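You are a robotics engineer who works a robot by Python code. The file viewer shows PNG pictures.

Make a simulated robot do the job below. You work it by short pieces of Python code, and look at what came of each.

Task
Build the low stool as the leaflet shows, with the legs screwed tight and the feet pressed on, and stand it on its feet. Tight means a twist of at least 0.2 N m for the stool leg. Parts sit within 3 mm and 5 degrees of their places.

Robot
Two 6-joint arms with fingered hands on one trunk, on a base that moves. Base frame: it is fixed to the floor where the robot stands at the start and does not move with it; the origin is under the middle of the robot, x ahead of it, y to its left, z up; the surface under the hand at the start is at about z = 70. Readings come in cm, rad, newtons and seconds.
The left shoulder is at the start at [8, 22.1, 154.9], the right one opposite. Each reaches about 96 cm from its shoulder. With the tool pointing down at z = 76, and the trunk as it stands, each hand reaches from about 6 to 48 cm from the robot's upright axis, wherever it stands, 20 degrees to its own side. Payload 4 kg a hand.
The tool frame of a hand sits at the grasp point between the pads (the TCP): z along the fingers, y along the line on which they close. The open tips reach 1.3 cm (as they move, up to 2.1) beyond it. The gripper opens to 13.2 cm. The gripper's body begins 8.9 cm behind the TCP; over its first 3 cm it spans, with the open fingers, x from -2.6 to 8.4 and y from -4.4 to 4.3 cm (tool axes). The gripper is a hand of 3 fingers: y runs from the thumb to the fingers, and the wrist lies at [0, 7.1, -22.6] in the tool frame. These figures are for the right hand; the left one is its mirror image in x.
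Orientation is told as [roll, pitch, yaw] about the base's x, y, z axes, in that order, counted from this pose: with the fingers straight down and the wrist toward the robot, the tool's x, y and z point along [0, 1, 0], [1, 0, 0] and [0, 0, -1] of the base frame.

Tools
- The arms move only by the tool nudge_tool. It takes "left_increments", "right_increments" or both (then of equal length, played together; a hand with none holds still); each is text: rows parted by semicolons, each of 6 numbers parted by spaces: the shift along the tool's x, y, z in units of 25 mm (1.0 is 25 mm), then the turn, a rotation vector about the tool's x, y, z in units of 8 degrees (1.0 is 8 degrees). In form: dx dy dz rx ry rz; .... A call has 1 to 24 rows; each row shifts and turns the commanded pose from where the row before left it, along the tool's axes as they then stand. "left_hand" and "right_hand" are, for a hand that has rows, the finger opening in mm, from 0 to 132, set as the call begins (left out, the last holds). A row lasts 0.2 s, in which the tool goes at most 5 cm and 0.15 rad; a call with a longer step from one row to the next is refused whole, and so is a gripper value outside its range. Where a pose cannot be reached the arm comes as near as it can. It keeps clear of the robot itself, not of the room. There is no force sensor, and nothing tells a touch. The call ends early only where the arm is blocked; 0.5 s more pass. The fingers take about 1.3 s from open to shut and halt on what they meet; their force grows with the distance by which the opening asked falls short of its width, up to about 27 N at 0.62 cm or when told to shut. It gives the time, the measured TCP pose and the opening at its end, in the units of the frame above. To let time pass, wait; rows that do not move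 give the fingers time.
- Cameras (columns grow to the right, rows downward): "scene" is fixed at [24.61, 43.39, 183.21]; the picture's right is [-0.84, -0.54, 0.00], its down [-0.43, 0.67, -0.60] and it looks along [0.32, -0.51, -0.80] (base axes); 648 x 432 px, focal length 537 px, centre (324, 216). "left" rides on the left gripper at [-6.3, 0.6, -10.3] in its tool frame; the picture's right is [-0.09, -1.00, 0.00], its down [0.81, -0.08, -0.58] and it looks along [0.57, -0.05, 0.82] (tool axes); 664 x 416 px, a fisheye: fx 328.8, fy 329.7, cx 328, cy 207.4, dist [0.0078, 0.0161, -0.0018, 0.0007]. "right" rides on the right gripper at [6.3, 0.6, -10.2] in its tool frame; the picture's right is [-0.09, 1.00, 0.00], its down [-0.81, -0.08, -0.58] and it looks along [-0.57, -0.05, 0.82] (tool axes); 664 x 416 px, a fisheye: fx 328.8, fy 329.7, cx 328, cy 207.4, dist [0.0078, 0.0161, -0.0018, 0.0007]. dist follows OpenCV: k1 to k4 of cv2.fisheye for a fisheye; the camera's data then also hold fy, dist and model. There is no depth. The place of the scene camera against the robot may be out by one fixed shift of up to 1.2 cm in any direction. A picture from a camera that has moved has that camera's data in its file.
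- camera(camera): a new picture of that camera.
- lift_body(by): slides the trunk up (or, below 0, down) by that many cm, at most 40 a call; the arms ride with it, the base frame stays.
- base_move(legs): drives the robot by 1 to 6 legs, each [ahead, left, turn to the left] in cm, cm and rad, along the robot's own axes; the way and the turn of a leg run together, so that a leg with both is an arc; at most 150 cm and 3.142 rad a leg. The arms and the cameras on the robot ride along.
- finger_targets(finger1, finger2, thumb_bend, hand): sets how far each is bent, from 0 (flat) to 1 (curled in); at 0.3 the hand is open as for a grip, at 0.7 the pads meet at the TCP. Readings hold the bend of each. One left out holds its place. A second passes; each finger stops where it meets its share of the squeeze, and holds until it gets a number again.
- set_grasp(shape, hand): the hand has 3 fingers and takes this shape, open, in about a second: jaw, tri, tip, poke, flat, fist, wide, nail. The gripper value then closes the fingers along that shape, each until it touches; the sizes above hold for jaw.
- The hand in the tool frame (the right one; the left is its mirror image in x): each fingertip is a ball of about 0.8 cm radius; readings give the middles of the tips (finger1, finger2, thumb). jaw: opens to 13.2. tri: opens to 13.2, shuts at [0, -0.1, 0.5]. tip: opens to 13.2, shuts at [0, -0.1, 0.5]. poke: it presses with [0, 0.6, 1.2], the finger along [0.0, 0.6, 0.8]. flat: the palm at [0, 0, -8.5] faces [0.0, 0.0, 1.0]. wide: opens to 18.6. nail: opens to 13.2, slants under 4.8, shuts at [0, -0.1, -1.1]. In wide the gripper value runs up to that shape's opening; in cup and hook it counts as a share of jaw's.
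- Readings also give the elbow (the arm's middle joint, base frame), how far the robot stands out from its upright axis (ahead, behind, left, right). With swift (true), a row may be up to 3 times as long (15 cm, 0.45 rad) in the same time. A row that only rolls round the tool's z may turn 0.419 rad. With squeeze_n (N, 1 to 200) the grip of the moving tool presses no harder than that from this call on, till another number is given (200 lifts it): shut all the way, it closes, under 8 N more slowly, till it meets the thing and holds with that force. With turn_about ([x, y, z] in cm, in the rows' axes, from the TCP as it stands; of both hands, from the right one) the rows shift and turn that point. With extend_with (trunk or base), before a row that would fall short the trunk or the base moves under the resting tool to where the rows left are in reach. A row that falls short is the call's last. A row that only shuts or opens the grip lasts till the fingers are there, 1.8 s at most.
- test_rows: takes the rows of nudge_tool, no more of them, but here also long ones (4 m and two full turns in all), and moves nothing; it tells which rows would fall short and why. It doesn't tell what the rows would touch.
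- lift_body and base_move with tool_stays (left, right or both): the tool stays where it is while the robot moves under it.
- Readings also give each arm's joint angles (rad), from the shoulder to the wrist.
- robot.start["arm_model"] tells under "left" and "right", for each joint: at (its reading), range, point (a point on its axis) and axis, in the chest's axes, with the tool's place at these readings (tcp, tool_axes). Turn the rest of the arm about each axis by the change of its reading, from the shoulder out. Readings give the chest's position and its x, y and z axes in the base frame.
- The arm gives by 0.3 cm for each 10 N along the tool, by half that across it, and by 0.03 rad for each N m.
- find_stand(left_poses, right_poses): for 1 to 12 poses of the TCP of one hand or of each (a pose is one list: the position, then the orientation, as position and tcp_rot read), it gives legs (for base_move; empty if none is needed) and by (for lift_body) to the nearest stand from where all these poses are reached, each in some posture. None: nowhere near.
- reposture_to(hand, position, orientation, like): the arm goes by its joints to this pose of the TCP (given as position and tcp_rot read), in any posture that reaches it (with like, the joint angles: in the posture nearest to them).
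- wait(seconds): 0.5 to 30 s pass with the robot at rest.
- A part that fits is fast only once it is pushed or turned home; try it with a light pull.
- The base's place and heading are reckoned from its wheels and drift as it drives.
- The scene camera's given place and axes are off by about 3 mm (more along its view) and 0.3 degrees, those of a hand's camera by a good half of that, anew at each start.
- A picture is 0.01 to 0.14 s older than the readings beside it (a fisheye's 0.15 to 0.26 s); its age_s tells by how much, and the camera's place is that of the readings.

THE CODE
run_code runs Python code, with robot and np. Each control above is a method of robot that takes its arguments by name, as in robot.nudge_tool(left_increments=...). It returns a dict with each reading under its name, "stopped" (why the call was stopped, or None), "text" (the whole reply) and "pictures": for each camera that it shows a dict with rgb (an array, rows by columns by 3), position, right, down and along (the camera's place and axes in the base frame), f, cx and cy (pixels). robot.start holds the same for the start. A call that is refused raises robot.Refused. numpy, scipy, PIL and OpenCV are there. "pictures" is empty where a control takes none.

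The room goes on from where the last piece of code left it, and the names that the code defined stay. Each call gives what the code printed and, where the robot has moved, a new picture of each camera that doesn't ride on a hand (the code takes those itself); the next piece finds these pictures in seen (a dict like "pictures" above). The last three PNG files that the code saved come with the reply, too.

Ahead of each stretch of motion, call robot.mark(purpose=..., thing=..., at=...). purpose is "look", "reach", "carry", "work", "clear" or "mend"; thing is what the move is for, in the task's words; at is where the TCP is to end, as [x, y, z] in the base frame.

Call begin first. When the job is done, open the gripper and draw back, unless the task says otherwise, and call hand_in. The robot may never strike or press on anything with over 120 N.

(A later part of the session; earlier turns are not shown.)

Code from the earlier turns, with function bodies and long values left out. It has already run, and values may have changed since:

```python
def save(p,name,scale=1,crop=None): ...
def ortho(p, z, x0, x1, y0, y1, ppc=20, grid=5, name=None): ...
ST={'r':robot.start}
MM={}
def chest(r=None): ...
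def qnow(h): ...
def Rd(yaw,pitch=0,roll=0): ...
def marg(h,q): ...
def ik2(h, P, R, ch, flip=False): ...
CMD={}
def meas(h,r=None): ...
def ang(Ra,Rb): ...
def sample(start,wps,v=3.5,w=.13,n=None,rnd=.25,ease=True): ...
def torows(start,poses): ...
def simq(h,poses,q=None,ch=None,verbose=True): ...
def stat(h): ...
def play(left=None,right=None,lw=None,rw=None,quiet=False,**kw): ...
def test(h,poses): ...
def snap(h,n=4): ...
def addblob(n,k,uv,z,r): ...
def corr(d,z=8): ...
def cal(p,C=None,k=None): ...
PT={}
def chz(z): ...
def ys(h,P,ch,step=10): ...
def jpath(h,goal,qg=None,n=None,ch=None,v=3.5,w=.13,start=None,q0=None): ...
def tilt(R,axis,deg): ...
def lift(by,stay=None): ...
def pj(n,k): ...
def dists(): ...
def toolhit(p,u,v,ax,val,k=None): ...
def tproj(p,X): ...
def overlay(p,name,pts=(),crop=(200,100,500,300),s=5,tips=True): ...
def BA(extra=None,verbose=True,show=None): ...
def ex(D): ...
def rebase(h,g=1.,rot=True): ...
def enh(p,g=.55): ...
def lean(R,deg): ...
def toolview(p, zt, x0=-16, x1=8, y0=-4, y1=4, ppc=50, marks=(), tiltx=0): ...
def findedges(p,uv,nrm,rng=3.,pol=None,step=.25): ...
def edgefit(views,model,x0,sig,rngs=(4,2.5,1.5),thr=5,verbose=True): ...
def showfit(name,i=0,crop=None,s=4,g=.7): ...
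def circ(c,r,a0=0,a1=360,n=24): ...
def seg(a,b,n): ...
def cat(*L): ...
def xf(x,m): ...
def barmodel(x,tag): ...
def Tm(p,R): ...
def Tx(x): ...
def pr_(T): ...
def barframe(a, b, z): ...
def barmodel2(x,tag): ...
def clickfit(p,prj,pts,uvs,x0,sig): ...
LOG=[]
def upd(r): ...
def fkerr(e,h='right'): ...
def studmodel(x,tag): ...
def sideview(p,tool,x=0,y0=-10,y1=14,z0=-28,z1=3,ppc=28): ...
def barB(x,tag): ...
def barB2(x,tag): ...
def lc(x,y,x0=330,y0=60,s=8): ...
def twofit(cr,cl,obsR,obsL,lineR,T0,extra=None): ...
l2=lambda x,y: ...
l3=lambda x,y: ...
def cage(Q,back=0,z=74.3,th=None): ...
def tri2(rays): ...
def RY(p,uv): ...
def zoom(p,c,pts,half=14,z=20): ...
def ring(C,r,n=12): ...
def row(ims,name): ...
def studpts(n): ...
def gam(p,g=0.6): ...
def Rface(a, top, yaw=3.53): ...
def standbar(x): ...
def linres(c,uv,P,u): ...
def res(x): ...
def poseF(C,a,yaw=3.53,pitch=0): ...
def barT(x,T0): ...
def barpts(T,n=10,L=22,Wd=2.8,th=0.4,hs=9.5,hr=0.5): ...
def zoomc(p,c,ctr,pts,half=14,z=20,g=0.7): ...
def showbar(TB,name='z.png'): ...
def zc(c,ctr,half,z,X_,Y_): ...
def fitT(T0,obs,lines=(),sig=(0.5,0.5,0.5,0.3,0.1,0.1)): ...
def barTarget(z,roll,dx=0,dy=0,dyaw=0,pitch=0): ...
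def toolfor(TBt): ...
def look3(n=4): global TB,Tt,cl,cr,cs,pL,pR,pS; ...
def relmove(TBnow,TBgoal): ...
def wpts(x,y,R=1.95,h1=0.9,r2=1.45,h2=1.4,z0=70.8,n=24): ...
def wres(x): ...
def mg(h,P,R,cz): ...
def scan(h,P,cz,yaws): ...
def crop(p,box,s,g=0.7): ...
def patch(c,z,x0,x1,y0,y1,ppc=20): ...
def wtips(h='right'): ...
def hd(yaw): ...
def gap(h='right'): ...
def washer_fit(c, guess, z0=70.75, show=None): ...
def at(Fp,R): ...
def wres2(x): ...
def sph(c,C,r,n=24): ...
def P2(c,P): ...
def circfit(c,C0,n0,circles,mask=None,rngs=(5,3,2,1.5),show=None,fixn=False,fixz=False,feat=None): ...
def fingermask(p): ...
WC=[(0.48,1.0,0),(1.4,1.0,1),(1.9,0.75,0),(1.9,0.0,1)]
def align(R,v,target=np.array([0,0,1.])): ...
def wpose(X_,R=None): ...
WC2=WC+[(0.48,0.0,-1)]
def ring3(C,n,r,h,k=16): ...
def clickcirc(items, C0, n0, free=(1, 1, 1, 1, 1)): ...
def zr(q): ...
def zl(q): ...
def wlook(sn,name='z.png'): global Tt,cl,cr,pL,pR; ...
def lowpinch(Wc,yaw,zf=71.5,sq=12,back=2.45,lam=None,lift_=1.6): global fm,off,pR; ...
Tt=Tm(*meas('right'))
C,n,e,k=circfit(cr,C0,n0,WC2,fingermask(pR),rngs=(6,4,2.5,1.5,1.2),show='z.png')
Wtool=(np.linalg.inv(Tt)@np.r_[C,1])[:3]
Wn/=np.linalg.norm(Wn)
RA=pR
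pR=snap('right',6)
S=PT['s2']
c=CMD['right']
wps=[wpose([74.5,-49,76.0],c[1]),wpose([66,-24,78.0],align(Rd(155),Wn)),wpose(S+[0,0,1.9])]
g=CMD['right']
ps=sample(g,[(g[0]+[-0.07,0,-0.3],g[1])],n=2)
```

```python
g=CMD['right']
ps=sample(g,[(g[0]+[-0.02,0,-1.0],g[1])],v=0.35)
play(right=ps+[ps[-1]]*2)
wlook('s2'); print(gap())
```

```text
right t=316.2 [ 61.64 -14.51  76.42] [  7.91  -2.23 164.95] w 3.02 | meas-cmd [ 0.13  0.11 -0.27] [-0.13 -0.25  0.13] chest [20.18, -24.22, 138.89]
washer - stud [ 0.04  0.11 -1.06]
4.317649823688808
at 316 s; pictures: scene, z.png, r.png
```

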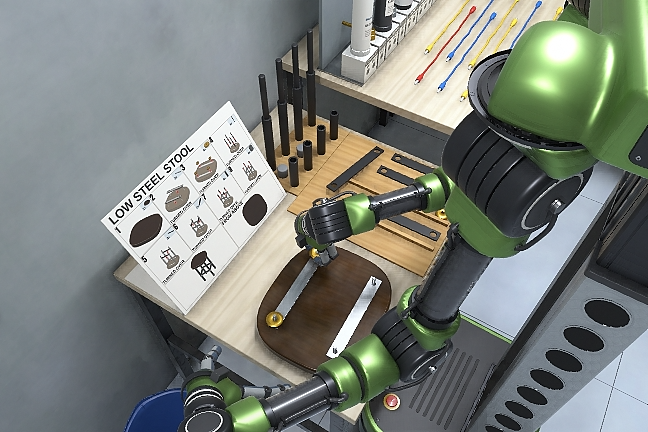

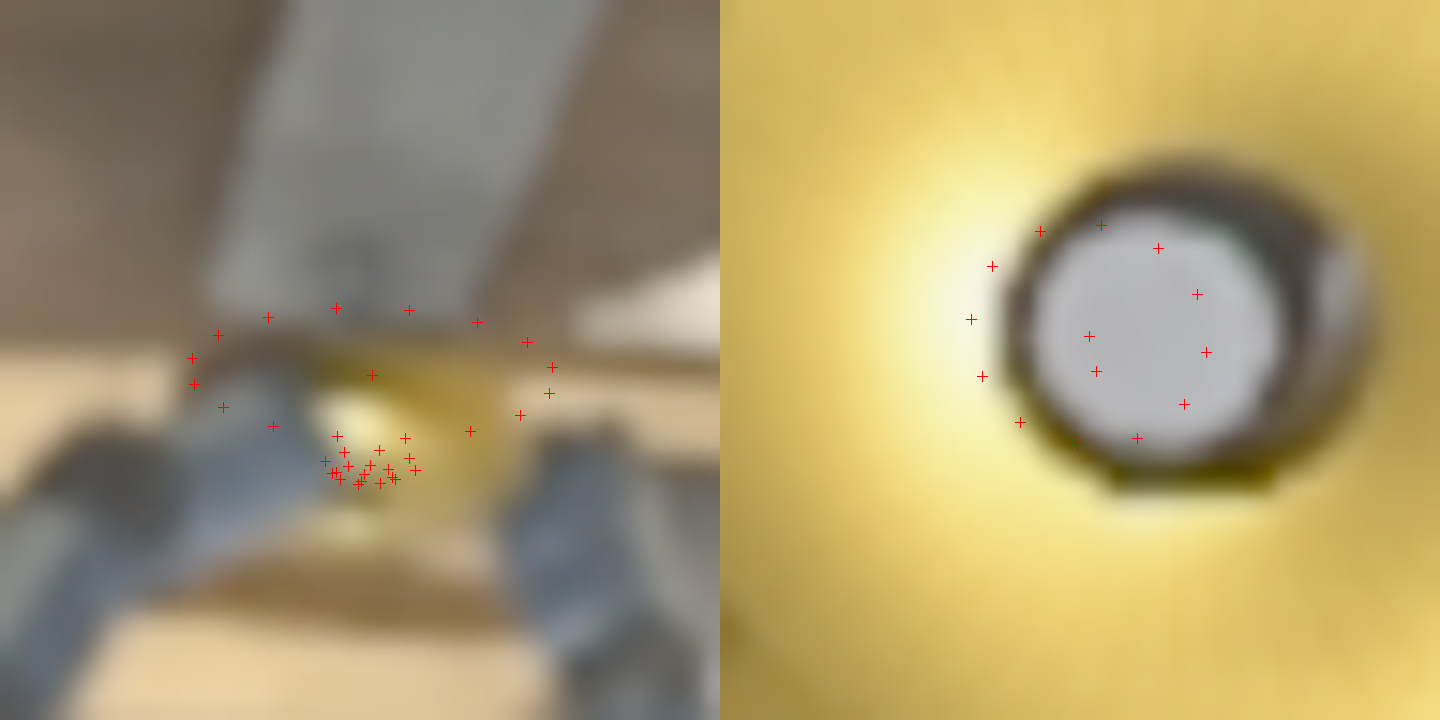

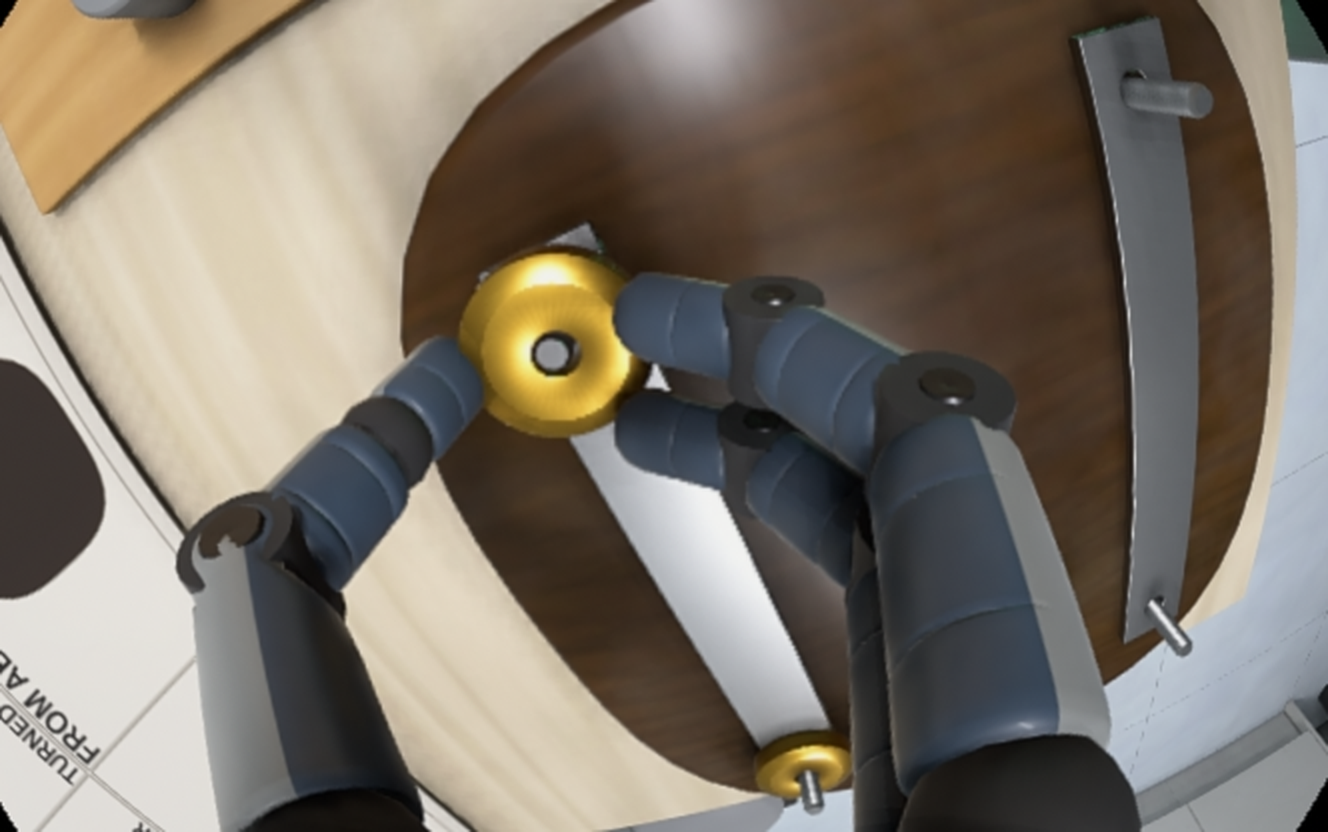

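```python
g=CMD['right']
ps=sample(g,[(g[0]+[0.0,0,-1.2],g[1])],v=0.45)
play(right=ps+[ps[-1]])
robot.mark(purpose='clear',thing='washer',at=[61,-14.5,81])
upd(robot.finger_targets(finger1=0.762,finger2=0.762,thumb_bend=0.39,hand='right'))
pR=snap('right',3); save(pR,'r.png',2); stat('right'); print(ST['r']['right_fingertips'])
for nm,Wc in (('w1',(43.8,-45.8)),('w2',(43.3,-56.5))):
    for yaw in range(-180,181,10):
        Rg=lean(Rd(yaw),-8); F0=np.r_[Wc,71.5]+2.45*hd(yaw); P=F0-Rg@np.array([0,-0.3,-0.25])
        q,e=ik2('right',P,Rg,chest()); m=marg('right',q)
        print(nm,yaw,'e%.2f'%e,'m%.2f'%m.min(),int(m.argmin()),q)
print(MM['right'])
```

```text
right t=317.4 [ 61.49 -14.68  75.2 ] [  7.91  -2.23 164.95] w 3.01 | meas-cmd [-0.02 -0.06 -0.29] [-0.13 -0.25  0.13] chest [20.19, -24.22, 138.89]
right t=318.2 [ 61.47 -14.67  75.2 ] [  7.91  -2.23 164.95] w 4.34 | meas-cmd [-0.04 -0.05 -0.29] [-0.13 -0.25  0.13] chest [20.17, -24.22, 138.89]
[[1.2, -0.37, -0.3], [-1.2, -0.13, -0.2], [-0.02, -6.1, 0.41]]
w1 -180 e0.01 m0.30 5 [-0.14 -0.85  1.95 -0.36 -0.29 -2.7 ]
w1 -170 e0.01 m0.32 1 [ 0.47 -0.83  1.95  0.92 -0.6   1.85]
w1 -160 e0.00 m0.36 1 [ 0.78 -0.79  1.94  0.95 -0.97  1.52]
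w1 -150 e0.00 m0.41 1 [ 0.88 -0.74  1.93  0.91 -1.2   1.39]
w1 -140 e0.00 m0.46 1 [ 0.9  -0.69  1.92  0.86 -1.36  1.3 ]
w1 -130 e0.00 m0.51 4 [ 0.88 -0.64  1.9   0.82 -1.5   1.23]
w1 -120 e0.00 m0.40 4 [ 0.83 -0.58  1.88  0.79 -1.61  1.16]
w1 -110 e0.00 m0.30 4 [ 0.78 -0.53  1.85  0.75 -1.71  1.09]
w1 -100 e0.00 m0.21 4 [ 0.72 -0.48  1.82  0.71 -1.8   1.02]
w1 -90 e0.00 m0.13 4 [ 0.66 -0.44  1.8   0.67 -1.88  0.95]
w1 -80 e0.00 m0.05 4 [ 0.59 -0.39  1.77  0.62 -1.96  0.87]
w1 -70 e0.00 m-0.02 4 [ 0.51 -0.35  1.74  0.57 -2.02  0.79]
w1 -60 e0.00 m-0.07 4 [ 0.44 -0.32  1.72  0.51 -2.08  0.7 ]
w1 -50 e0.00 m-0.12 4 [ 0.37 -0.29  1.69  0.44 -2.13  0.6 ]
w1 -40 e0.00 m-0.17 4 [ 0.29 -0.26  1.67  0.37 -2.17  0.49]
w1 -30 e0.00 m-0.20 4 [ 0.21 -0.24  1.65  0.29 -2.21  0.38]
w1 -20 e0.00 m-0.23 4 [ 0.14 -0.23  1.64  0.2  -2.23  0.26]
w1 -10 e0.00 m-0.24 4 [ 0.06 -0.22  1.63  0.11 -2.25  0.14]
w1 0 e0.00 m-0.25 4 [-0.02 -0.22  1.63  0.02 -2.26  0.02]
w1 10 e0.00 m-0.25 4 [-0.09 -0.22  1.63 -0.08 -2.25 -0.1 ]
w1 20 e0.00 m-0.23 4 [-0.17 -0.22  1.64 -0.17 -2.24 -0.23]
w1 30 e0.00 m-0.21 4 [-0.25 -0.24  1.65 -0.25 -2.22 -0.34]
w1 40 e0.00 m-0.18 4 [-0.33 -0.26  1.67 -0.34 -2.19 -0.46]
w1 50 e0.00 m-0.14 4 [-0.4  -0.28  1.69 -0.41 -2.15 -0.56]
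w1 60 e0.00 m-0.09 4 [-0.48 -0.31  1.71 -0.48 -2.1  -0.67]
w1 70 e0.00 m-0.03 4 [-0.55 -0.34  1.73 -0.54 -2.04 -0.76]
w1 80 e0.00 m0.03 4 [-0.62 -0.38  1.76 -0.6  -1.98 -0.85]
w1 90 e0.00 m0.10 4 [-0.69 -0.42  1.79 -0.65 -1.91 -0.93]
w1 100 e0.00 m0.18 4 [-0.76 -0.47  1.82 -0.69 -1.83 -1.  ]
w1 110 e0.00 m0.27 4 [-0.82 -0.51  1.84 -0.73 -1.74 -1.07]
w1 120 e0.00 m0.37 4 [-0.88 -0.57  1.87 -0.77 -1.64 -1.14]
w1 130 e0.01 m0.48 4 [-0.92 -0.62  1.89 -0.81 -1.53 -1.2 ]
w1 140 e0.00 m0.48 1 [-0.95 -0.67  1.91 -0.85 -1.41 -1.27]
w1 150 e0.00 m0.43 1 [-0.95 -0.73  1.93 -0.89 -1.25 -1.35]
w1 160 e0.00 m0.37 1 [-0.88 -0.78  1.94 -0.93 -1.05 -1.47]
w1 170 e0.00 m0.33 1 [-0.67 -0.82  1.95 -0.95 -0.74 -1.7 ]
w1 180 e0.01 m0.30 5 [-0.14 -0.85  1.95 -0.36 -0.29 -2.7 ]
w2 -180 e0.00 m0.48 1 [ 1.31 -0.67  1.91  0.9  -1.16  1.48]
w2 -170 e0.00 m0.53 0 [ 1.34 -0.62  1.89  0.87 -1.33  1.38]
w2 -160 e0.00 m0.53 4 [ 1.34 -0.57  1.87  0.83 -1.48  1.3 ]
w2 -150 e0.00 m0.41 4 [ 1.31 -0.51  1.84  0.8  -1.6   1.22]
w2 -140 e0.00 m0.30 4 [ 1.27 -0.46  1.81  0.76 -1.71  1.14]
w2 -130 e0.00 m0.20 4 [ 1.22 -0.41  1.78  0.72 -1.81  1.06]
w2 -120 e0.00 m0.11 4 [ 1.17 -0.36  1.75  0.68 -1.89  0.98]
w2 -110 e0.00 m0.04 4 [ 1.11 -0.32  1.71  0.63 -1.97  0.89]
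w2 -100 e0.00 m-0.03 4 [ 1.04 -0.28  1.68  0.57 -2.04  0.8 ]
w2 -90 e0.00 m-0.09 4 [ 0.98 -0.24  1.65  0.5  -2.1   0.69]
w2 -80 e0.00 m-0.14 4 [ 0.91 -0.21  1.63  0.43 -2.15  0.58]
w2 -70 e0.00 m-0.19 4 [ 0.84 -0.19  1.61  0.35 -2.19  0.47]
w2 -60 e0.00 m-0.22 4 [ 0.77 -0.17  1.59  0.26 -2.23  0.35]
w2 -50 e0.00 m-0.24 4 [ 0.7  -0.16  1.58  0.17 -2.25  0.22]
w2 -40 e0.00 m-0.25 4 [ 0.63 -0.15  1.57  0.07 -2.26  0.09]
w2 -30 e0.00 m-0.25 4 [ 0.56 -0.15  1.57 -0.03 -2.26 -0.04]
w2 -20 e0.00 m-0.25 4 [ 0.49 -0.15  1.57 -0.13 -2.25 -0.18]
w2 -10 e0.00 m-0.23 4 [ 0.41 -0.16  1.59 -0.23 -2.23 -0.31]
w2 0 e0.00 m-0.20 4 [ 0.34 -0.18  1.6  -0.32 -2.2  -0.43]
w2 10 e0.00 m-0.16 4 [ 0.28 -0.2   1.62 -0.4  -2.17 -0.55]
w2 20 e0.00 m-0.11 4 [ 0.21 -0.23  1.65 -0.48 -2.12 -0.66]
w2 30 e0.00 m-0.05 4 [ 0.14 -0.27  1.67 -0.54 -2.06 -0.76]
w2 40 e0.00 m0.01 4 [ 0.08 -0.3   1.7  -0.61 -1.99 -0.86]
w2 50 e0.00 m0.09 4 [ 0.02 -0.35  1.74 -0.66 -1.92 -0.95]
w2 60 e0.00 m0.17 4 [-0.04 -0.39  1.77 -0.71 -1.84 -1.03]
w2 70 e0.00 m0.27 4 [-0.09 -0.44  1.8  -0.75 -1.74 -1.11]
w2 80 e0.00 m0.37 4 [-0.14 -0.49  1.83 -0.79 -1.64 -1.19]
w2 90 e0.00 m0.49 4 [-0.17 -0.55  1.86 -0.82 -1.52 -1.27]
w2 100 e0.00 m0.55 1 [-0.18 -0.6   1.88 -0.86 -1.38 -1.35]
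w2 110 e0.01 m0.49 1 [-0.16 -0.66  1.91 -0.89 -1.22 -1.45]
w2 120 e0.00 m0.44 1 [-0.1  -0.71  1.92 -0.91 -1.02 -1.57]
w2 130 e0.00 m0.40 1 [ 0.05 -0.75  1.94 -0.9  -0.76 -1.78]
w2 140 e0.00 m0.37 1 [ 0.33 -0.78  1.94 -0.66 -0.44 -2.28]
w2 150 e0.00 m0.36 1 [ 0.71 -0.79  1.94  0.41 -0.36  2.63]
w2 160 e0.00 m0.39 1 [ 1.03 -0.77  1.94  0.87 -0.66  1.89]
w2 170 e0.00 m0.43 1 [ 1.22 -0.72  1.93  0.92 -0.94  1.63]
w2 180 e0.00 m0.48 1 [ 1.31 -0.67  1.91  0.9  -1.16  1.48]
{'at': array([ 0.49,  0.48,  0.92, -0.34, -2.01, -0.54]), 'rng': array([[-1.87,  1.87],
       [-1.15,  2.16],
       [ 0.03,  2.57],
       [-2.86,  2.86],
       [-2.01,  2.01],
       [-3.  ,  3.  ]]), 'pt': array([[  7.49, -21.9 ,  10.42],
       [  7.52, -21.91,   0.06],
       [ 25.95, -31.7 , -31.33],
       [ 34.91, -36.47, -36.91],
       [ 55.14, -47.24, -40.82],
       [ 50.67, -47.25, -46.2 ]]), 'ax': array([[ 0.  , -0.  , -1.  ],
       [-0.47, -0.88, -0.  ],
       [-0.47, -0.88, -0.  ],
       [ 0.87, -0.46, -0.17],
       [-0.39, -0.86,  0.33],
       [-0.64, -0.  , -0.77]]), 'tcp': array([ 48.19, -47.27, -63.41]), 'R': array([[ 0.,  1.,  0.],
       [ 1.,  0., -0.],
       [-0.,  0., -1.]])}
at 318 s; pictures: scene, r.png
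```

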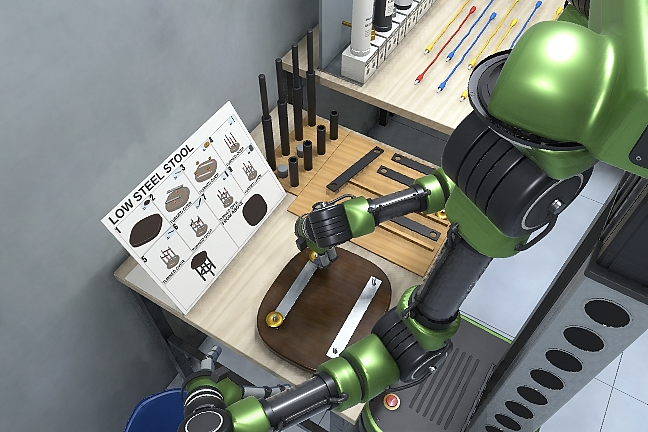

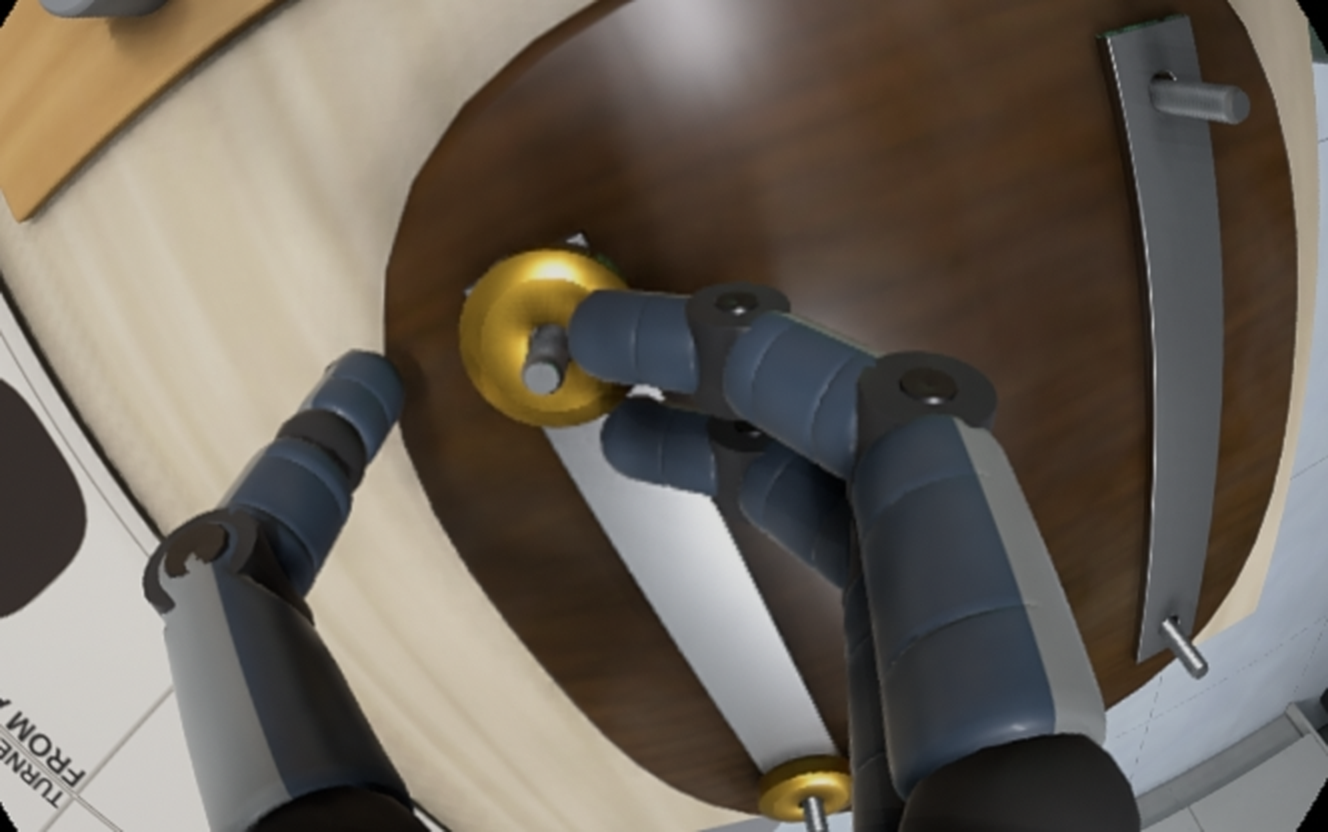

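```python
g=CMD['right']
W1=np.array([43.8,-45.8]); yw=179
tips=np.array(ST['r']['right_fingertips']); fm=(tips[0]+tips[1])/2; fm[0]=0; off=np.zeros(3)
Rg=lean(Rd(yw),-7.5)
F0=np.r_[W1,0]+2.6*hd(yw)+[0,-0.2,0]
hov=at(F0+[0,0,75.5],Rg)
p1=(g[0]+0.4*hd(165)+[0,0,0.3],g[1]); p2=(g[0]+0.6*hd(165)+[0,0,5],g[1])
ps=sample(g,[p1],n=1)+sample(p1,[p2,(hov[0]+[2,3,4.5],lean(Rd(yw-4),-7.5)),hov],v=2.8,w=0.08)
simq('right',ps); test('right',ps)
```

```text
right 18 rows; err 0.01 margin (0.25, 'row', 17, 'joint', 1) max dq 0.33 q [-0.15 -0.9   2.1  -0.31 -0.39 -2.74]
every row is in reach
right fingertips at the last pose, as now bent (base frame): [[41.3, -47.2, 75.4], [41.2, -44.8, 75.2], [47.1, -46.1, 75.4]]
at 318 s; pictures: scene
```

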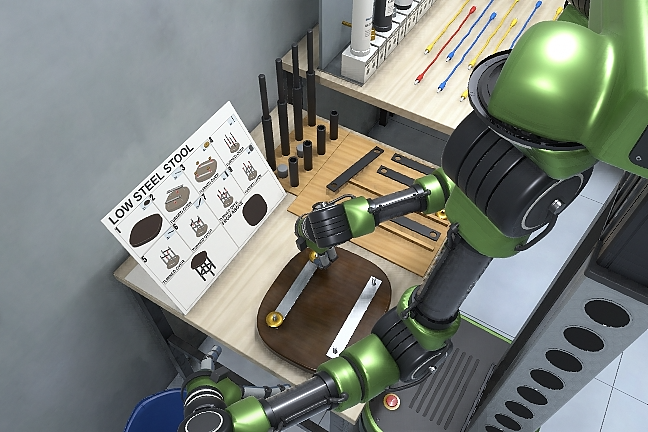

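```python
robot.mark(purpose='reach',thing='washer',at=[41.5,-46,71.5])
play(right=ps+[ps[-1]]*2)
upd(robot.finger_targets(finger1=0.772,finger2=0.772,thumb_bend=0.385,hand='right'))
pR=snap('right',5); cr=cal(pR); save(pR,'r.png',2)
print(ST['r']['right_fingertips'],ST['r']['right_joints'] if 'right_joints' in ST['r'] else list(ST['r'].keys()))
print(washer_fit(cr,W1))
ortho(cr,71.75,37,52,-53,-39,ppc=50,grid=1,name='o.png');
```

```text
right t=322.6 [ 40.98 -46.07  75.17] [  0.     7.73 179.05] w 4.4 | meas-cmd [-0.01 -0.12 -0.05] [-0.   -0.23  0.05] chest [19.88, -24.36, 138.9]
[[1.15, -0.37, -0.38], [-1.22, -0.47, -0.45], [0.13, -6.17, 0.37]] ['stopped', 'text', 'clock', 'left_position', 'left_tcp_rot', 'left_width', 'left_shape', 'left_bend', 'left_fingertips', 'left_joint angles', 'left_elbow', 'right_position', 'right_tcp_rot', 'right_width', 'right_shape', 'right_bend', 'right_fingertips', 'right_joint angles', 'right_elbow', 'trunk travel left (down, up)', 'robot x, y, heading', 'stands out', 'chest position', 'chest axes', 'pictures']
(array([ 43.76, -45.72]), 0.7709442973136902)
at 324 s; pictures: scene, r.png, o.png
```

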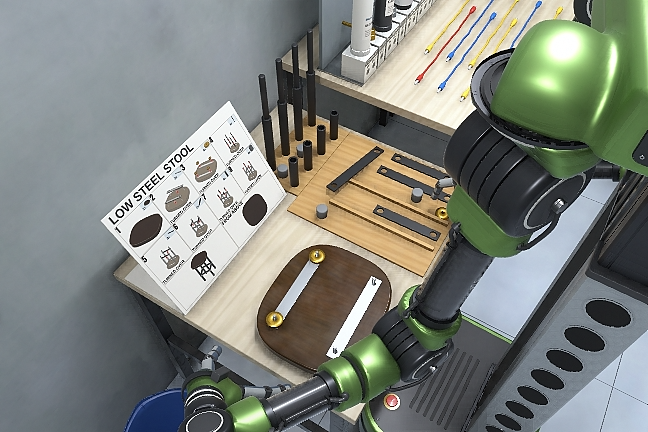

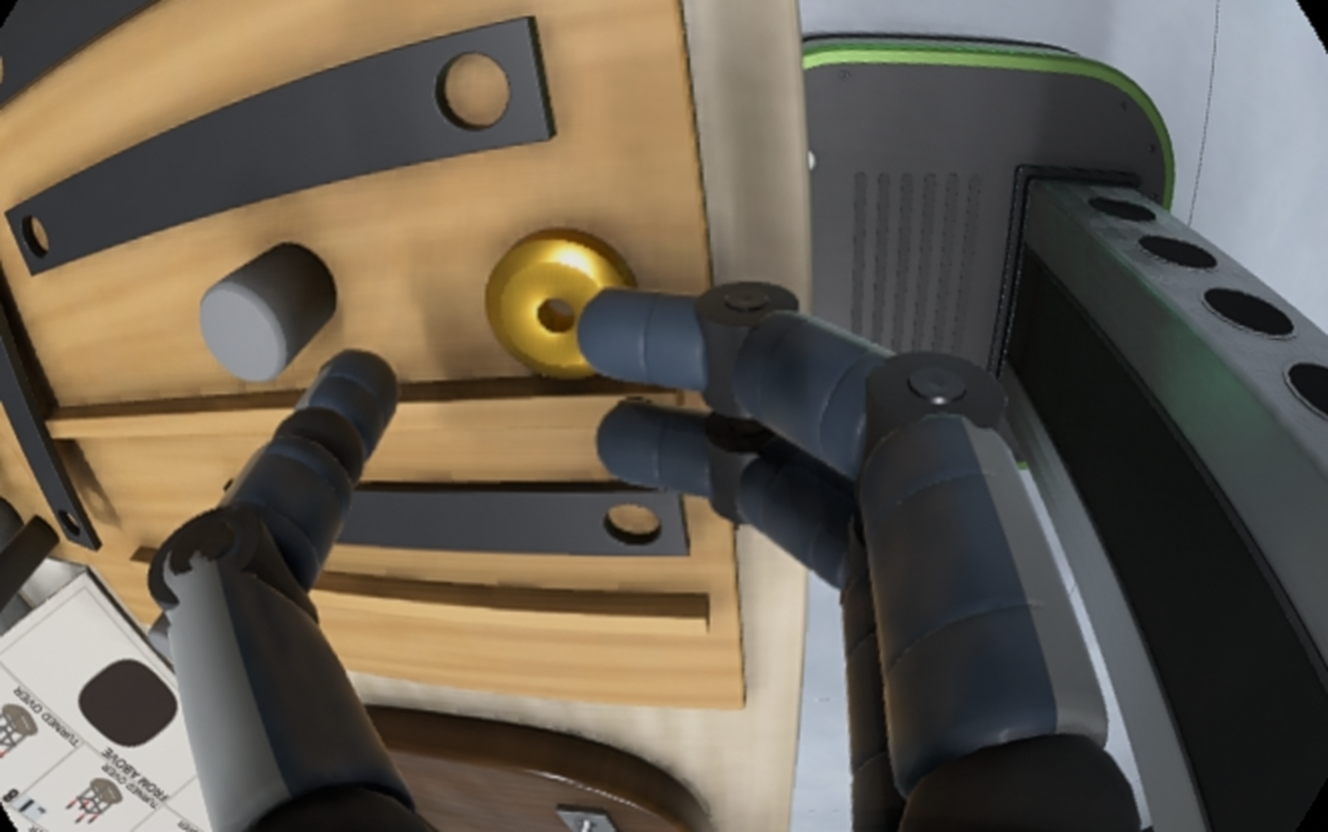

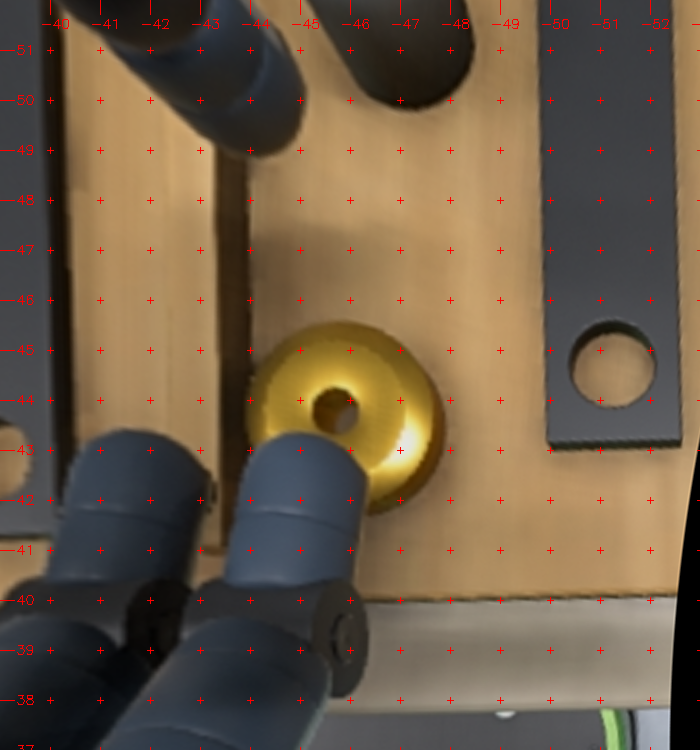

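```python
robot.mark(purpose='reach',thing='washer',at=[41.2,-45.8,71.3])
lowpinch(np.array([43.76,-45.80]),178.5,back=2.5)
print(ST['r']['right_joint angles'])
```

```text
right t=326.4 [ 40.95 -45.78  71.05] [  0.23   9.63 178.65] w 4.41 | meas-cmd [ 0.03 -0.05  0.03] [-0.23 -0.05  0.11] chest [19.85, -24.33, 138.92]
-9.573015066350631 [[ 41.22 -46.94  71.49]
 [ 41.39 -44.65  71.49]
 [ 47.09 -46.06  71.72]]
right t=327.7 [ 40.92 -45.67  71.28] [  0.17   9.85 178.59] w 3.23 | meas-cmd [0.   0.06 0.26] [-0.18 -0.28  0.06] chest [19.87, -24.4, 139.01]
[[1.17, -0.31, -0.37], [-1.23, -0.39, -0.33], [-0.01, -4.82, 0.5]] [[ 41.13 -46.84  71.7 ]
 [ 41.28 -44.45  71.67]
 [ 45.75 -45.78  71.61]] 4.550098900024043
right t=329.2 [ 40.86 -45.79  72.48] [  0.11   9.51 178.53] w 3.22 | meas-cmd [-0.06 -0.06 -0.14] [-0.11  0.06  0.01] chest [19.89, -24.45, 139.01]
[[1.14, -0.14, -0.19], [-1.31, -0.21, -0.13], [0.03, -4.74, 0.5]] 4.612464092001151
[-0.449, -0.88, 0.0, 1.99, -0.888, -0.463, -1.99]
at 329 s; pictures: scene, z.png
```

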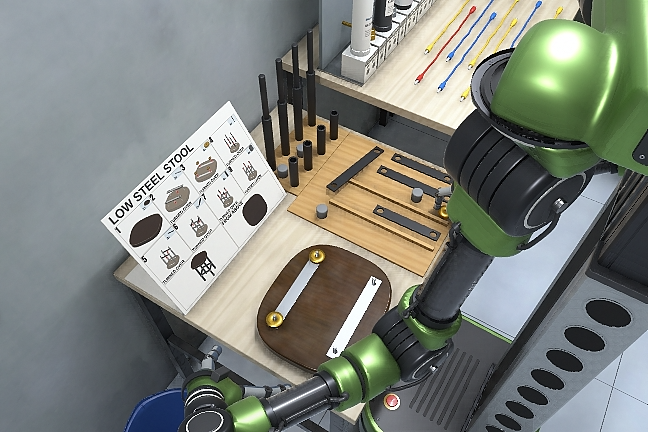

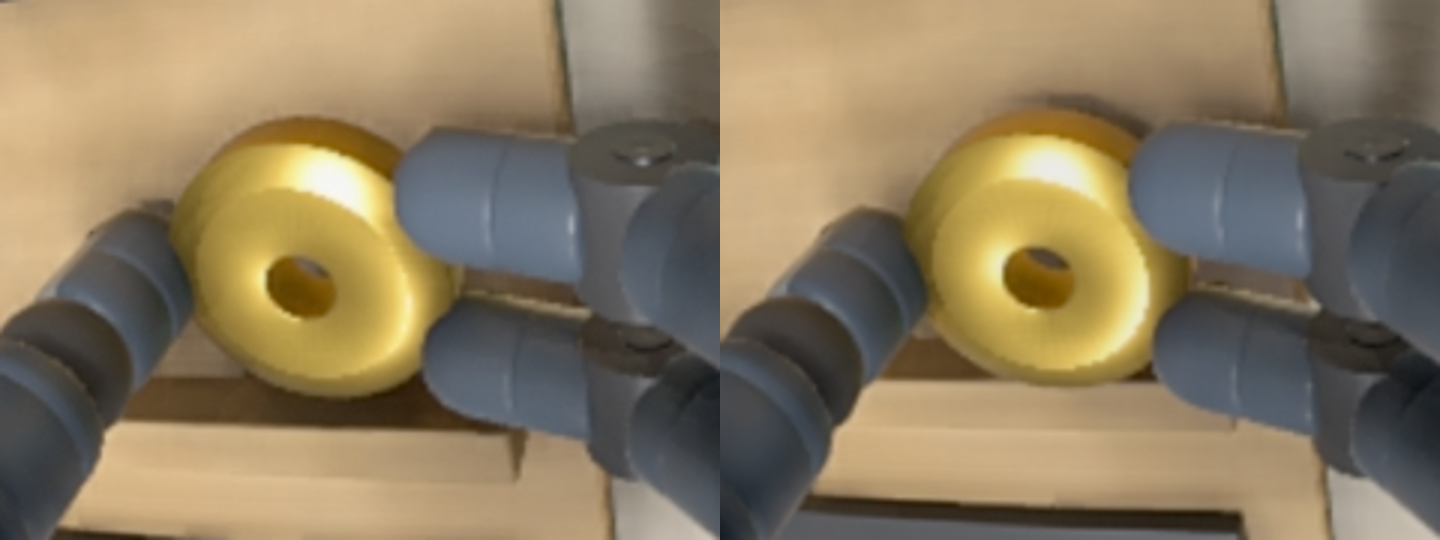

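```python
print(WC,WC2,Wtool,Wn)
pR=snap('right',6); cr=cal(pR); Tt=Tm(*meas('right'))
def wfit(name='f.png'):
    best=[]
    for dz in (-0.3,0,0.3):
      for tl in (-0.1,0.1):
        C0=(Tt@np.r_[0,-2.05,1.1+dz,1])[:3]; n0=Tt[:3,:3]@np.array([tl,0,-1.])
        C,n,res,k=circfit(cr,C0,n0,WC2,fingermask(pR),rngs=(8,5,3,2,1.5))
        best.append((res,k,C,n))
        print(round(res,3),k,(np.linalg.inv(Tt)@np.r_[C,1])[:3],Tt[:3,:3].T@n)
    best.sort(key=lambda b:b[0]); C,n,res,k=circfit(cr,best[0][2],best[0][3],WC2,fingermask(pR),rngs=(2,1.5),show=name)
    return (np.linalg.inv(Tt)@np.r_[C,1])[:3],Tt[:3,:3].T@n
print(wfit())
```

```text
[(0.48, 1.0, 0), (1.4, 1.0, 1), (1.9, 0.75, 0), (1.9, 0.0, 1)] [(0.48, 1.0, 0), (1.4, 1.0, 1), (1.9, 0.75, 0), (1.9, 0.0, 1), (0.48, 0.0, -1)] [ 0.25 -1.95  1.47] [ 0.14  0.04 -0.99]
0.409 107 [-0.17 -2.07  1.13] [ 0.02 -0.06 -1.  ]
0.375 103 [-0.17 -2.08  1.12] [ 0.02 -0.04 -1.  ]
0.414 106 [-0.17 -2.07  1.12] [ 0.02 -0.05 -1.  ]
0.426 104 [-0.16 -2.07  1.11] [ 0.02 -0.05 -1.  ]
0.539 93 [-0.08 -2.06  1.2 ] [-0.08 -0.06 -1.  ]
0.572 59 [-0.12 -2.    1.15] [ 0.41 -0.04 -0.91]
(array([-0.17, -2.08,  1.13]), array([ 0.02, -0.04, -1.  ]))
at 329 s; pictures: f.png
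```

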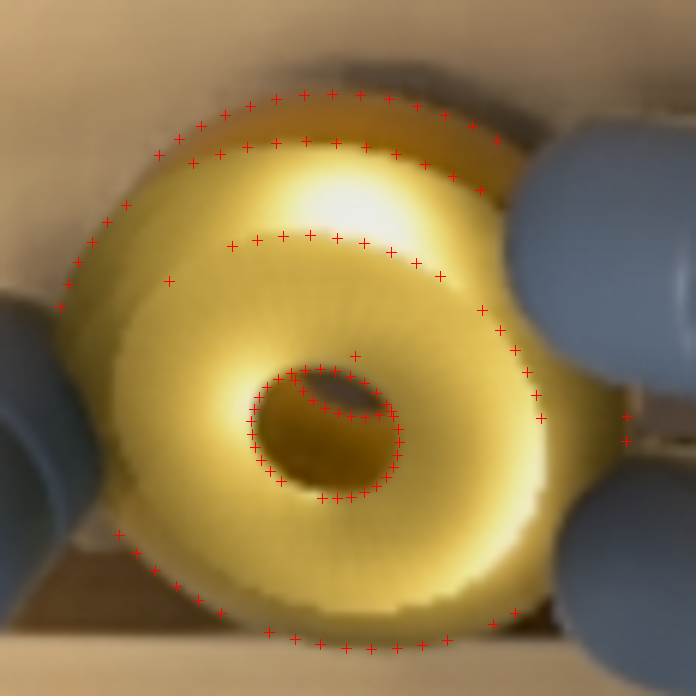

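```python
Wtool=np.array([-0.17,-2.08,1.2]); Wn=np.array([0.03,-0.03,-1.]); Wn/=np.linalg.norm(Wn)
Rp=align(Rd(172),Wn)
g=CMD['right']; tgt=wpose(PT['s3']+[0,0,0.9])
ps=sample(g,[(g[0]+[0.5,0.3,3],g[1]),(g[0]+[2.5,6,8],lean(Rd(174),-6)),(tgt[0]+[0,-3,2.5],Rp),tgt],v=2.4,w=0.06)
simq('right',ps); print(len(ps))
robot.mark(purpose='carry',thing='washer',at=list(map(float,tgt[0])))
play(right=ps+[ps[-1]]*3)
print(gap())
wlook('s3'); print(wfit())
```

```text
right 24 rows; err 0.01 margin (0.261, 'row', 1, 'joint', 1) max dq 0.22 q [-1.38  0.39  1.13 -0.73 -1.52 -1.6 ]
24
right t=334.4 [44.63 -6.21 80.44] [  1.49   2.18 172.4 ] w 3.21 | meas-cmd [-0.4  -8.89  2.41] [ 0.16 -0.49  0.39] chest [19.97, -24.22, 139.04]
4.612464092001151
washer - stud [-0.39 -8.88  3.33]
0.427 84 [-0.49 -2.34  1.42] [ 0.09 -0.08 -0.99]
0.421 85 [-0.39 -2.3   1.29] [ 0.07 -0.07 -1.  ]
0.439 88 [-0.41 -2.31  1.32] [ 0.07 -0.07 -0.99]
0.225 41 [ 0.44 -1.83  0.2 ] [ 0.03  0.16 -0.99]
0.55 79 [-0.12 -2.15  1.14] [-0.07 -0.14 -0.99]
0.31 44 [-0.24 -1.86  1.14] [ 0.38  0.   -0.92]
(array([ 0.64, -1.73, -0.09]), array([-0.02,  0.15, -0.99]))
at 334 s; pictures: scene, z.png, r.png, f.png
```

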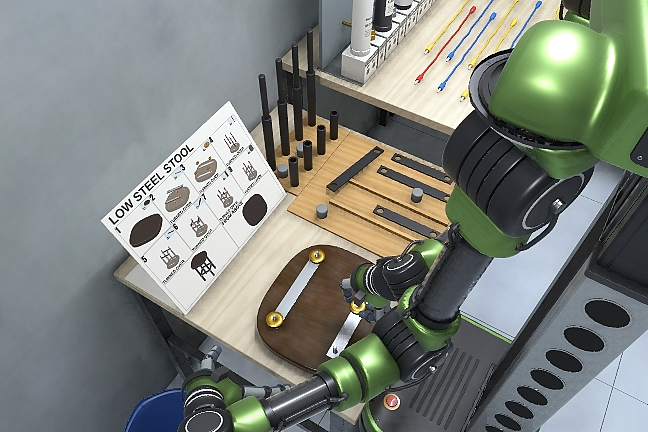

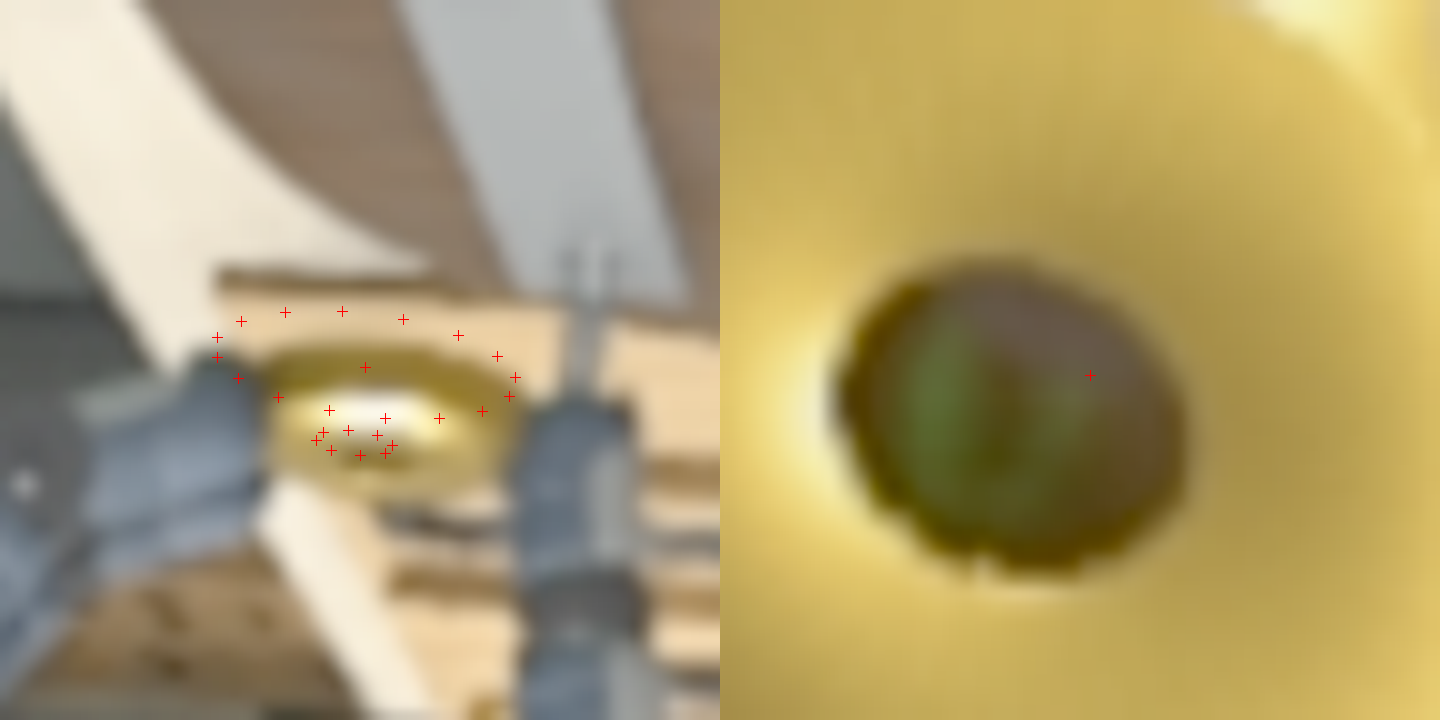

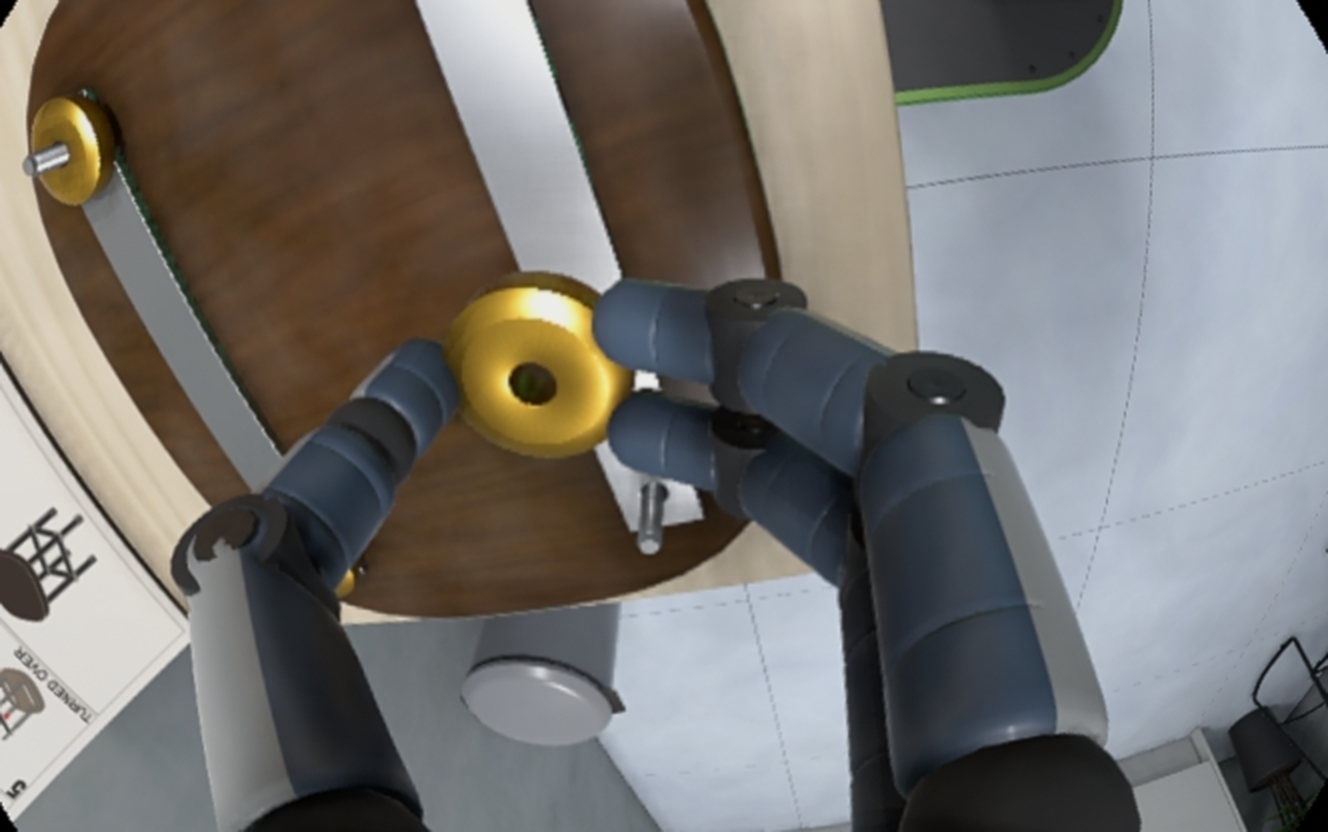

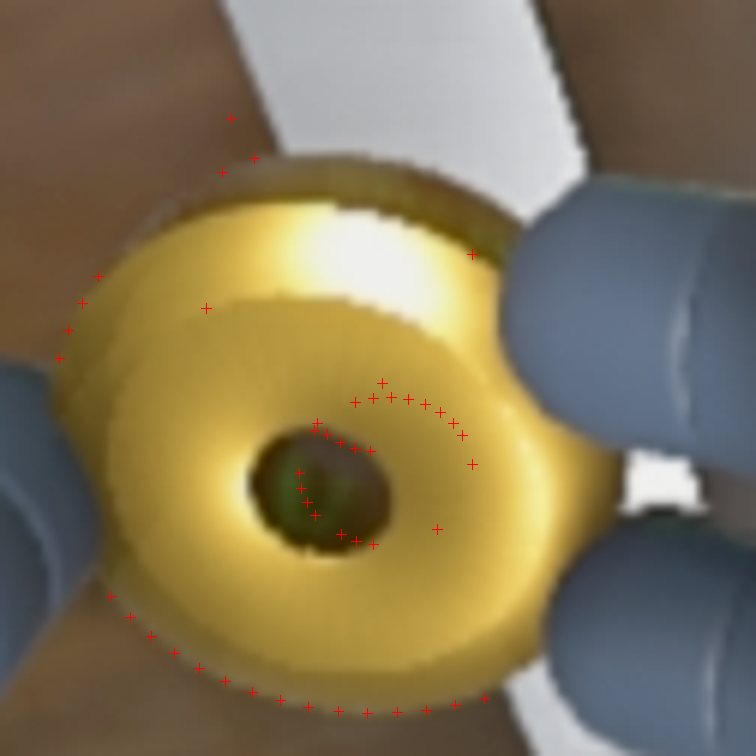

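```python
print(ST['r']['text'][:2500])
print(LOG[-2]['right_position'],LOG[-1]['right_position'])
CMDsave=CMD['right']; CMD['right']=(meas('right')[0],CMD['right'][1])
test('right',sample(CMD['right'],[CMDsave],n=4))
```

```text
clock: 334.4
left_position: [54.58, 19.96, 89.89]
left_tcp_rot: [0.734, 0.004, 3.14]
left_width: 13.18
left_shape: jaw
left_bend: [0.3, 0.3, 0.3]
left_fingertips: [[-1.21, 7.45, 0.51], [1.21, 7.4, 0.47], [0.06, -7.5, 0.38]]
left_joint angles: [1.093, 0.113, 0.0, 1.702, 1.007, -1.866, 2.616]
left_elbow: [31.78, 4.66, 102.21]
right_position: [44.63, -6.21, 80.44]
right_tcp_rot: [0.026, 0.038, 3.009]
right_width: 3.21
right_shape: fingers
right_bend: [0.75, 0.76, 0.45]
right_fingertips: [[1.14, -0.14, -0.19], [-1.31, -0.21, -0.13], [0.03, -4.74, 0.5]]
right_joint angles: [-1.361, 0.126, 0.0, 1.571, -0.738, -1.63, -1.73]
right_elbow: [29.34, -38.35, 102.57]
right hand out of reach, approached as far as the arm can: row 6 (row 6: the arm would meet the other arm; short by 1.8 cm and 0.0 rad)
right joints allow a turn about the tool's z of: [0.0, -1.222]
trunk travel left (down, up): [-64.2, 19.8]
robot x, y, heading: [19.6, -24.82, -0.007]
stands out: [43.3, 29.0, 66.2, 30.4]
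chest position: [19.97, -24.22, 139.04]
chest axes: [[1.0, -0.0012, -0.0011], [0.0012, 1.0, -0.0015], [0.0011, 0.0015, 1.0]]
[44.26, -18.55, 80.29] [44.63, -6.21, 80.44]
right hand would fall short: row 1, 2, 3, 4 (row 1: the arm would meet the other arm; short by 1.5 cm and 0.0 rad; the last pose is in reach with the trunk moved by 10.0 cm; with extend_with the robot looks for a place from which the rows are in reach)
right fingertips at the last pose, as now bent (base frame): [[45.4, 1.6, 78.2], [45.7, 3.9, 78.1], [50.0, 2.1, 77.8]]
at 334 s; pictures: scene
```

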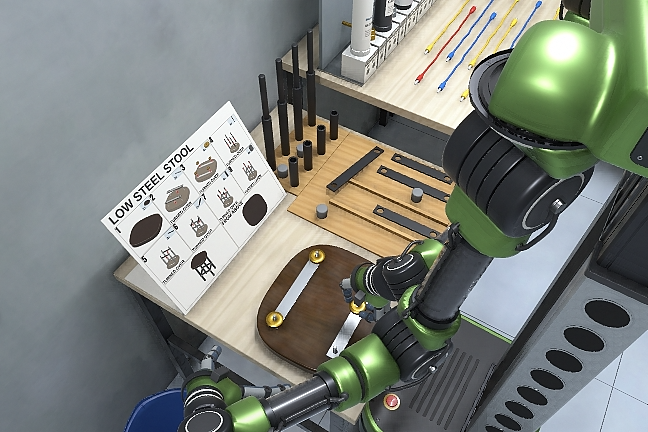

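```python
def play(left=None,right=None,lw=None,rw=None,quiet=False,**kw):
    D={h:list(p) for h,p in (('left',left),('right',right)) if p is not None}
    n=max(len(p) for p in D.values())
    for h in D: D[h]+= [D[h][-1]]*(n-len(D[h]))
    k=int(np.ceil(n/24)); sz=int(np.ceil(n/k)); ST['ok']=True
    for a in range(0,n,sz):
        args=dict(kw)
        for h in D: args[h+'_increments']=torows(CMD[h],D[h][a:a+sz])
        if a==0 and lw is not None: args['left_hand']=lw
        if a==0 and rw is not None: args['right_hand']=rw
        r=upd(robot.nudge_tool(**args))
        for h in D: CMD[h]=D[h][a:a+sz][-1]
        bad=[l for l in r['text'].split('\n') if 'out of reach' in l or 'blocked' in l]
        if r.get('stopped') or bad:
            print('!!!',bad,r.get('stopped')); ST['ok']=False
            for h in D:
                if np.linalg.norm(meas(h)[0]-CMD[h][0])>0.7 or ang(meas(h)[1],CMD[h][1])>0.04: CMD[h]=meas(h)
            break
    if not quiet:
        for h in D: stat(h)
    return r
r=robot.test_rows(right_increments='0 0 0 0 0 0'); print(r['text']); print(wtips())
for yaw in (195,210,225):
    R_=align(Rd(yaw),Wn); tgt=wpose(PT['s3']+[0,0,-2.6],R_); mid=wpose(PT['s3']+[0,-4,3.3],R_)
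    ps=sample(CMD['right'],[mid,wpose(PT['s3']+[0,0,1],R_),tgt],v=2,w=0.13); simq('right',ps); test('right',ps)
# refit washer
for g0 in ((-0.3,-2.2,1.2),(-0.45,-2.3,1.35),(-0.2,-2.15,1.1)):
    C0=(Tt@np.r_[g0,1])[:3]; n0=Tt[:3,:3]@np.array([0.05,-0.05,-1.])
    C,n,res,k=circfit(cr,C0,n0,WC,fingermask(pR),rngs=(4,3,2,1.5),show='f.png')
    print(round(res,3),k,(np.linalg.inv(Tt)@np.r_[C,1])[:3],Tt[:3,:3].T@n)
```

```text
every row is in reach
right fingertips at the last pose, as now bent (base frame): [[45.0, -7.3, 80.6], [45.3, -5.0, 80.5], [49.6, -6.8, 80.1]]
[[44.61 -7.35 80.66]
 [45.01 -4.94 80.54]
 [49.34 -6.88 80.12]]
right 9 rows; err 0.01 margin (0.418, 'row', 0, 'joint', 4) max dq 0.09 q [-1.36  0.28  1.19 -0.7  -1.2  -1.88]
right hand would fall short: row 2, 3, 4, 5, 6, 7, 8, 9 (row 2: the arm would meet the other arm; short by 0.9 cm and 0.087 rad; the last pose is in reach with the trunk moved by 5.0 cm; with extend_with the robot looks for a place from which the rows are in reach)
right fingertips at the last pose, as now bent (base frame): [[46.0, 0.8, 74.7], [45.3, 3.2, 74.6], [50.0, 3.2, 74.3]]
right 11 rows; err 0.01 margin (0.418, 'row', 0, 'joint', 4) max dq 0.11 q [-1.33  0.22  1.28 -0.61 -1.05 -2.15]
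every row is in reach
right fingertips at the last pose, as now bent (base frame): [[46.5, 0.5, 74.7], [45.3, 2.6, 74.6], [49.8, 3.8, 74.2]]
right 13 rows; err 0.01 margin (0.419, 'row', 0, 'joint', 4) max dq 0.13 q [-1.29  0.17  1.34 -0.44 -0.9  -2.48]
every row is in reach
right fingertips at the last pose, as now bent (base frame): [[47.1, 0.3, 74.7], [45.4, 2.0, 74.6], [49.4, 4.4, 74.3]]
0.37 76 [-0.34 -2.3   1.22] [ 0.05 -0.06 -1.  ]
0.368 77 [-0.31 -2.29  1.17] [ 0.05 -0.06 -1.  ]
0.358 77 [-0.32 -2.29  1.19] [ 0.05 -0.06 -1.  ]
at 334 s; pictures: scene, f.png
```

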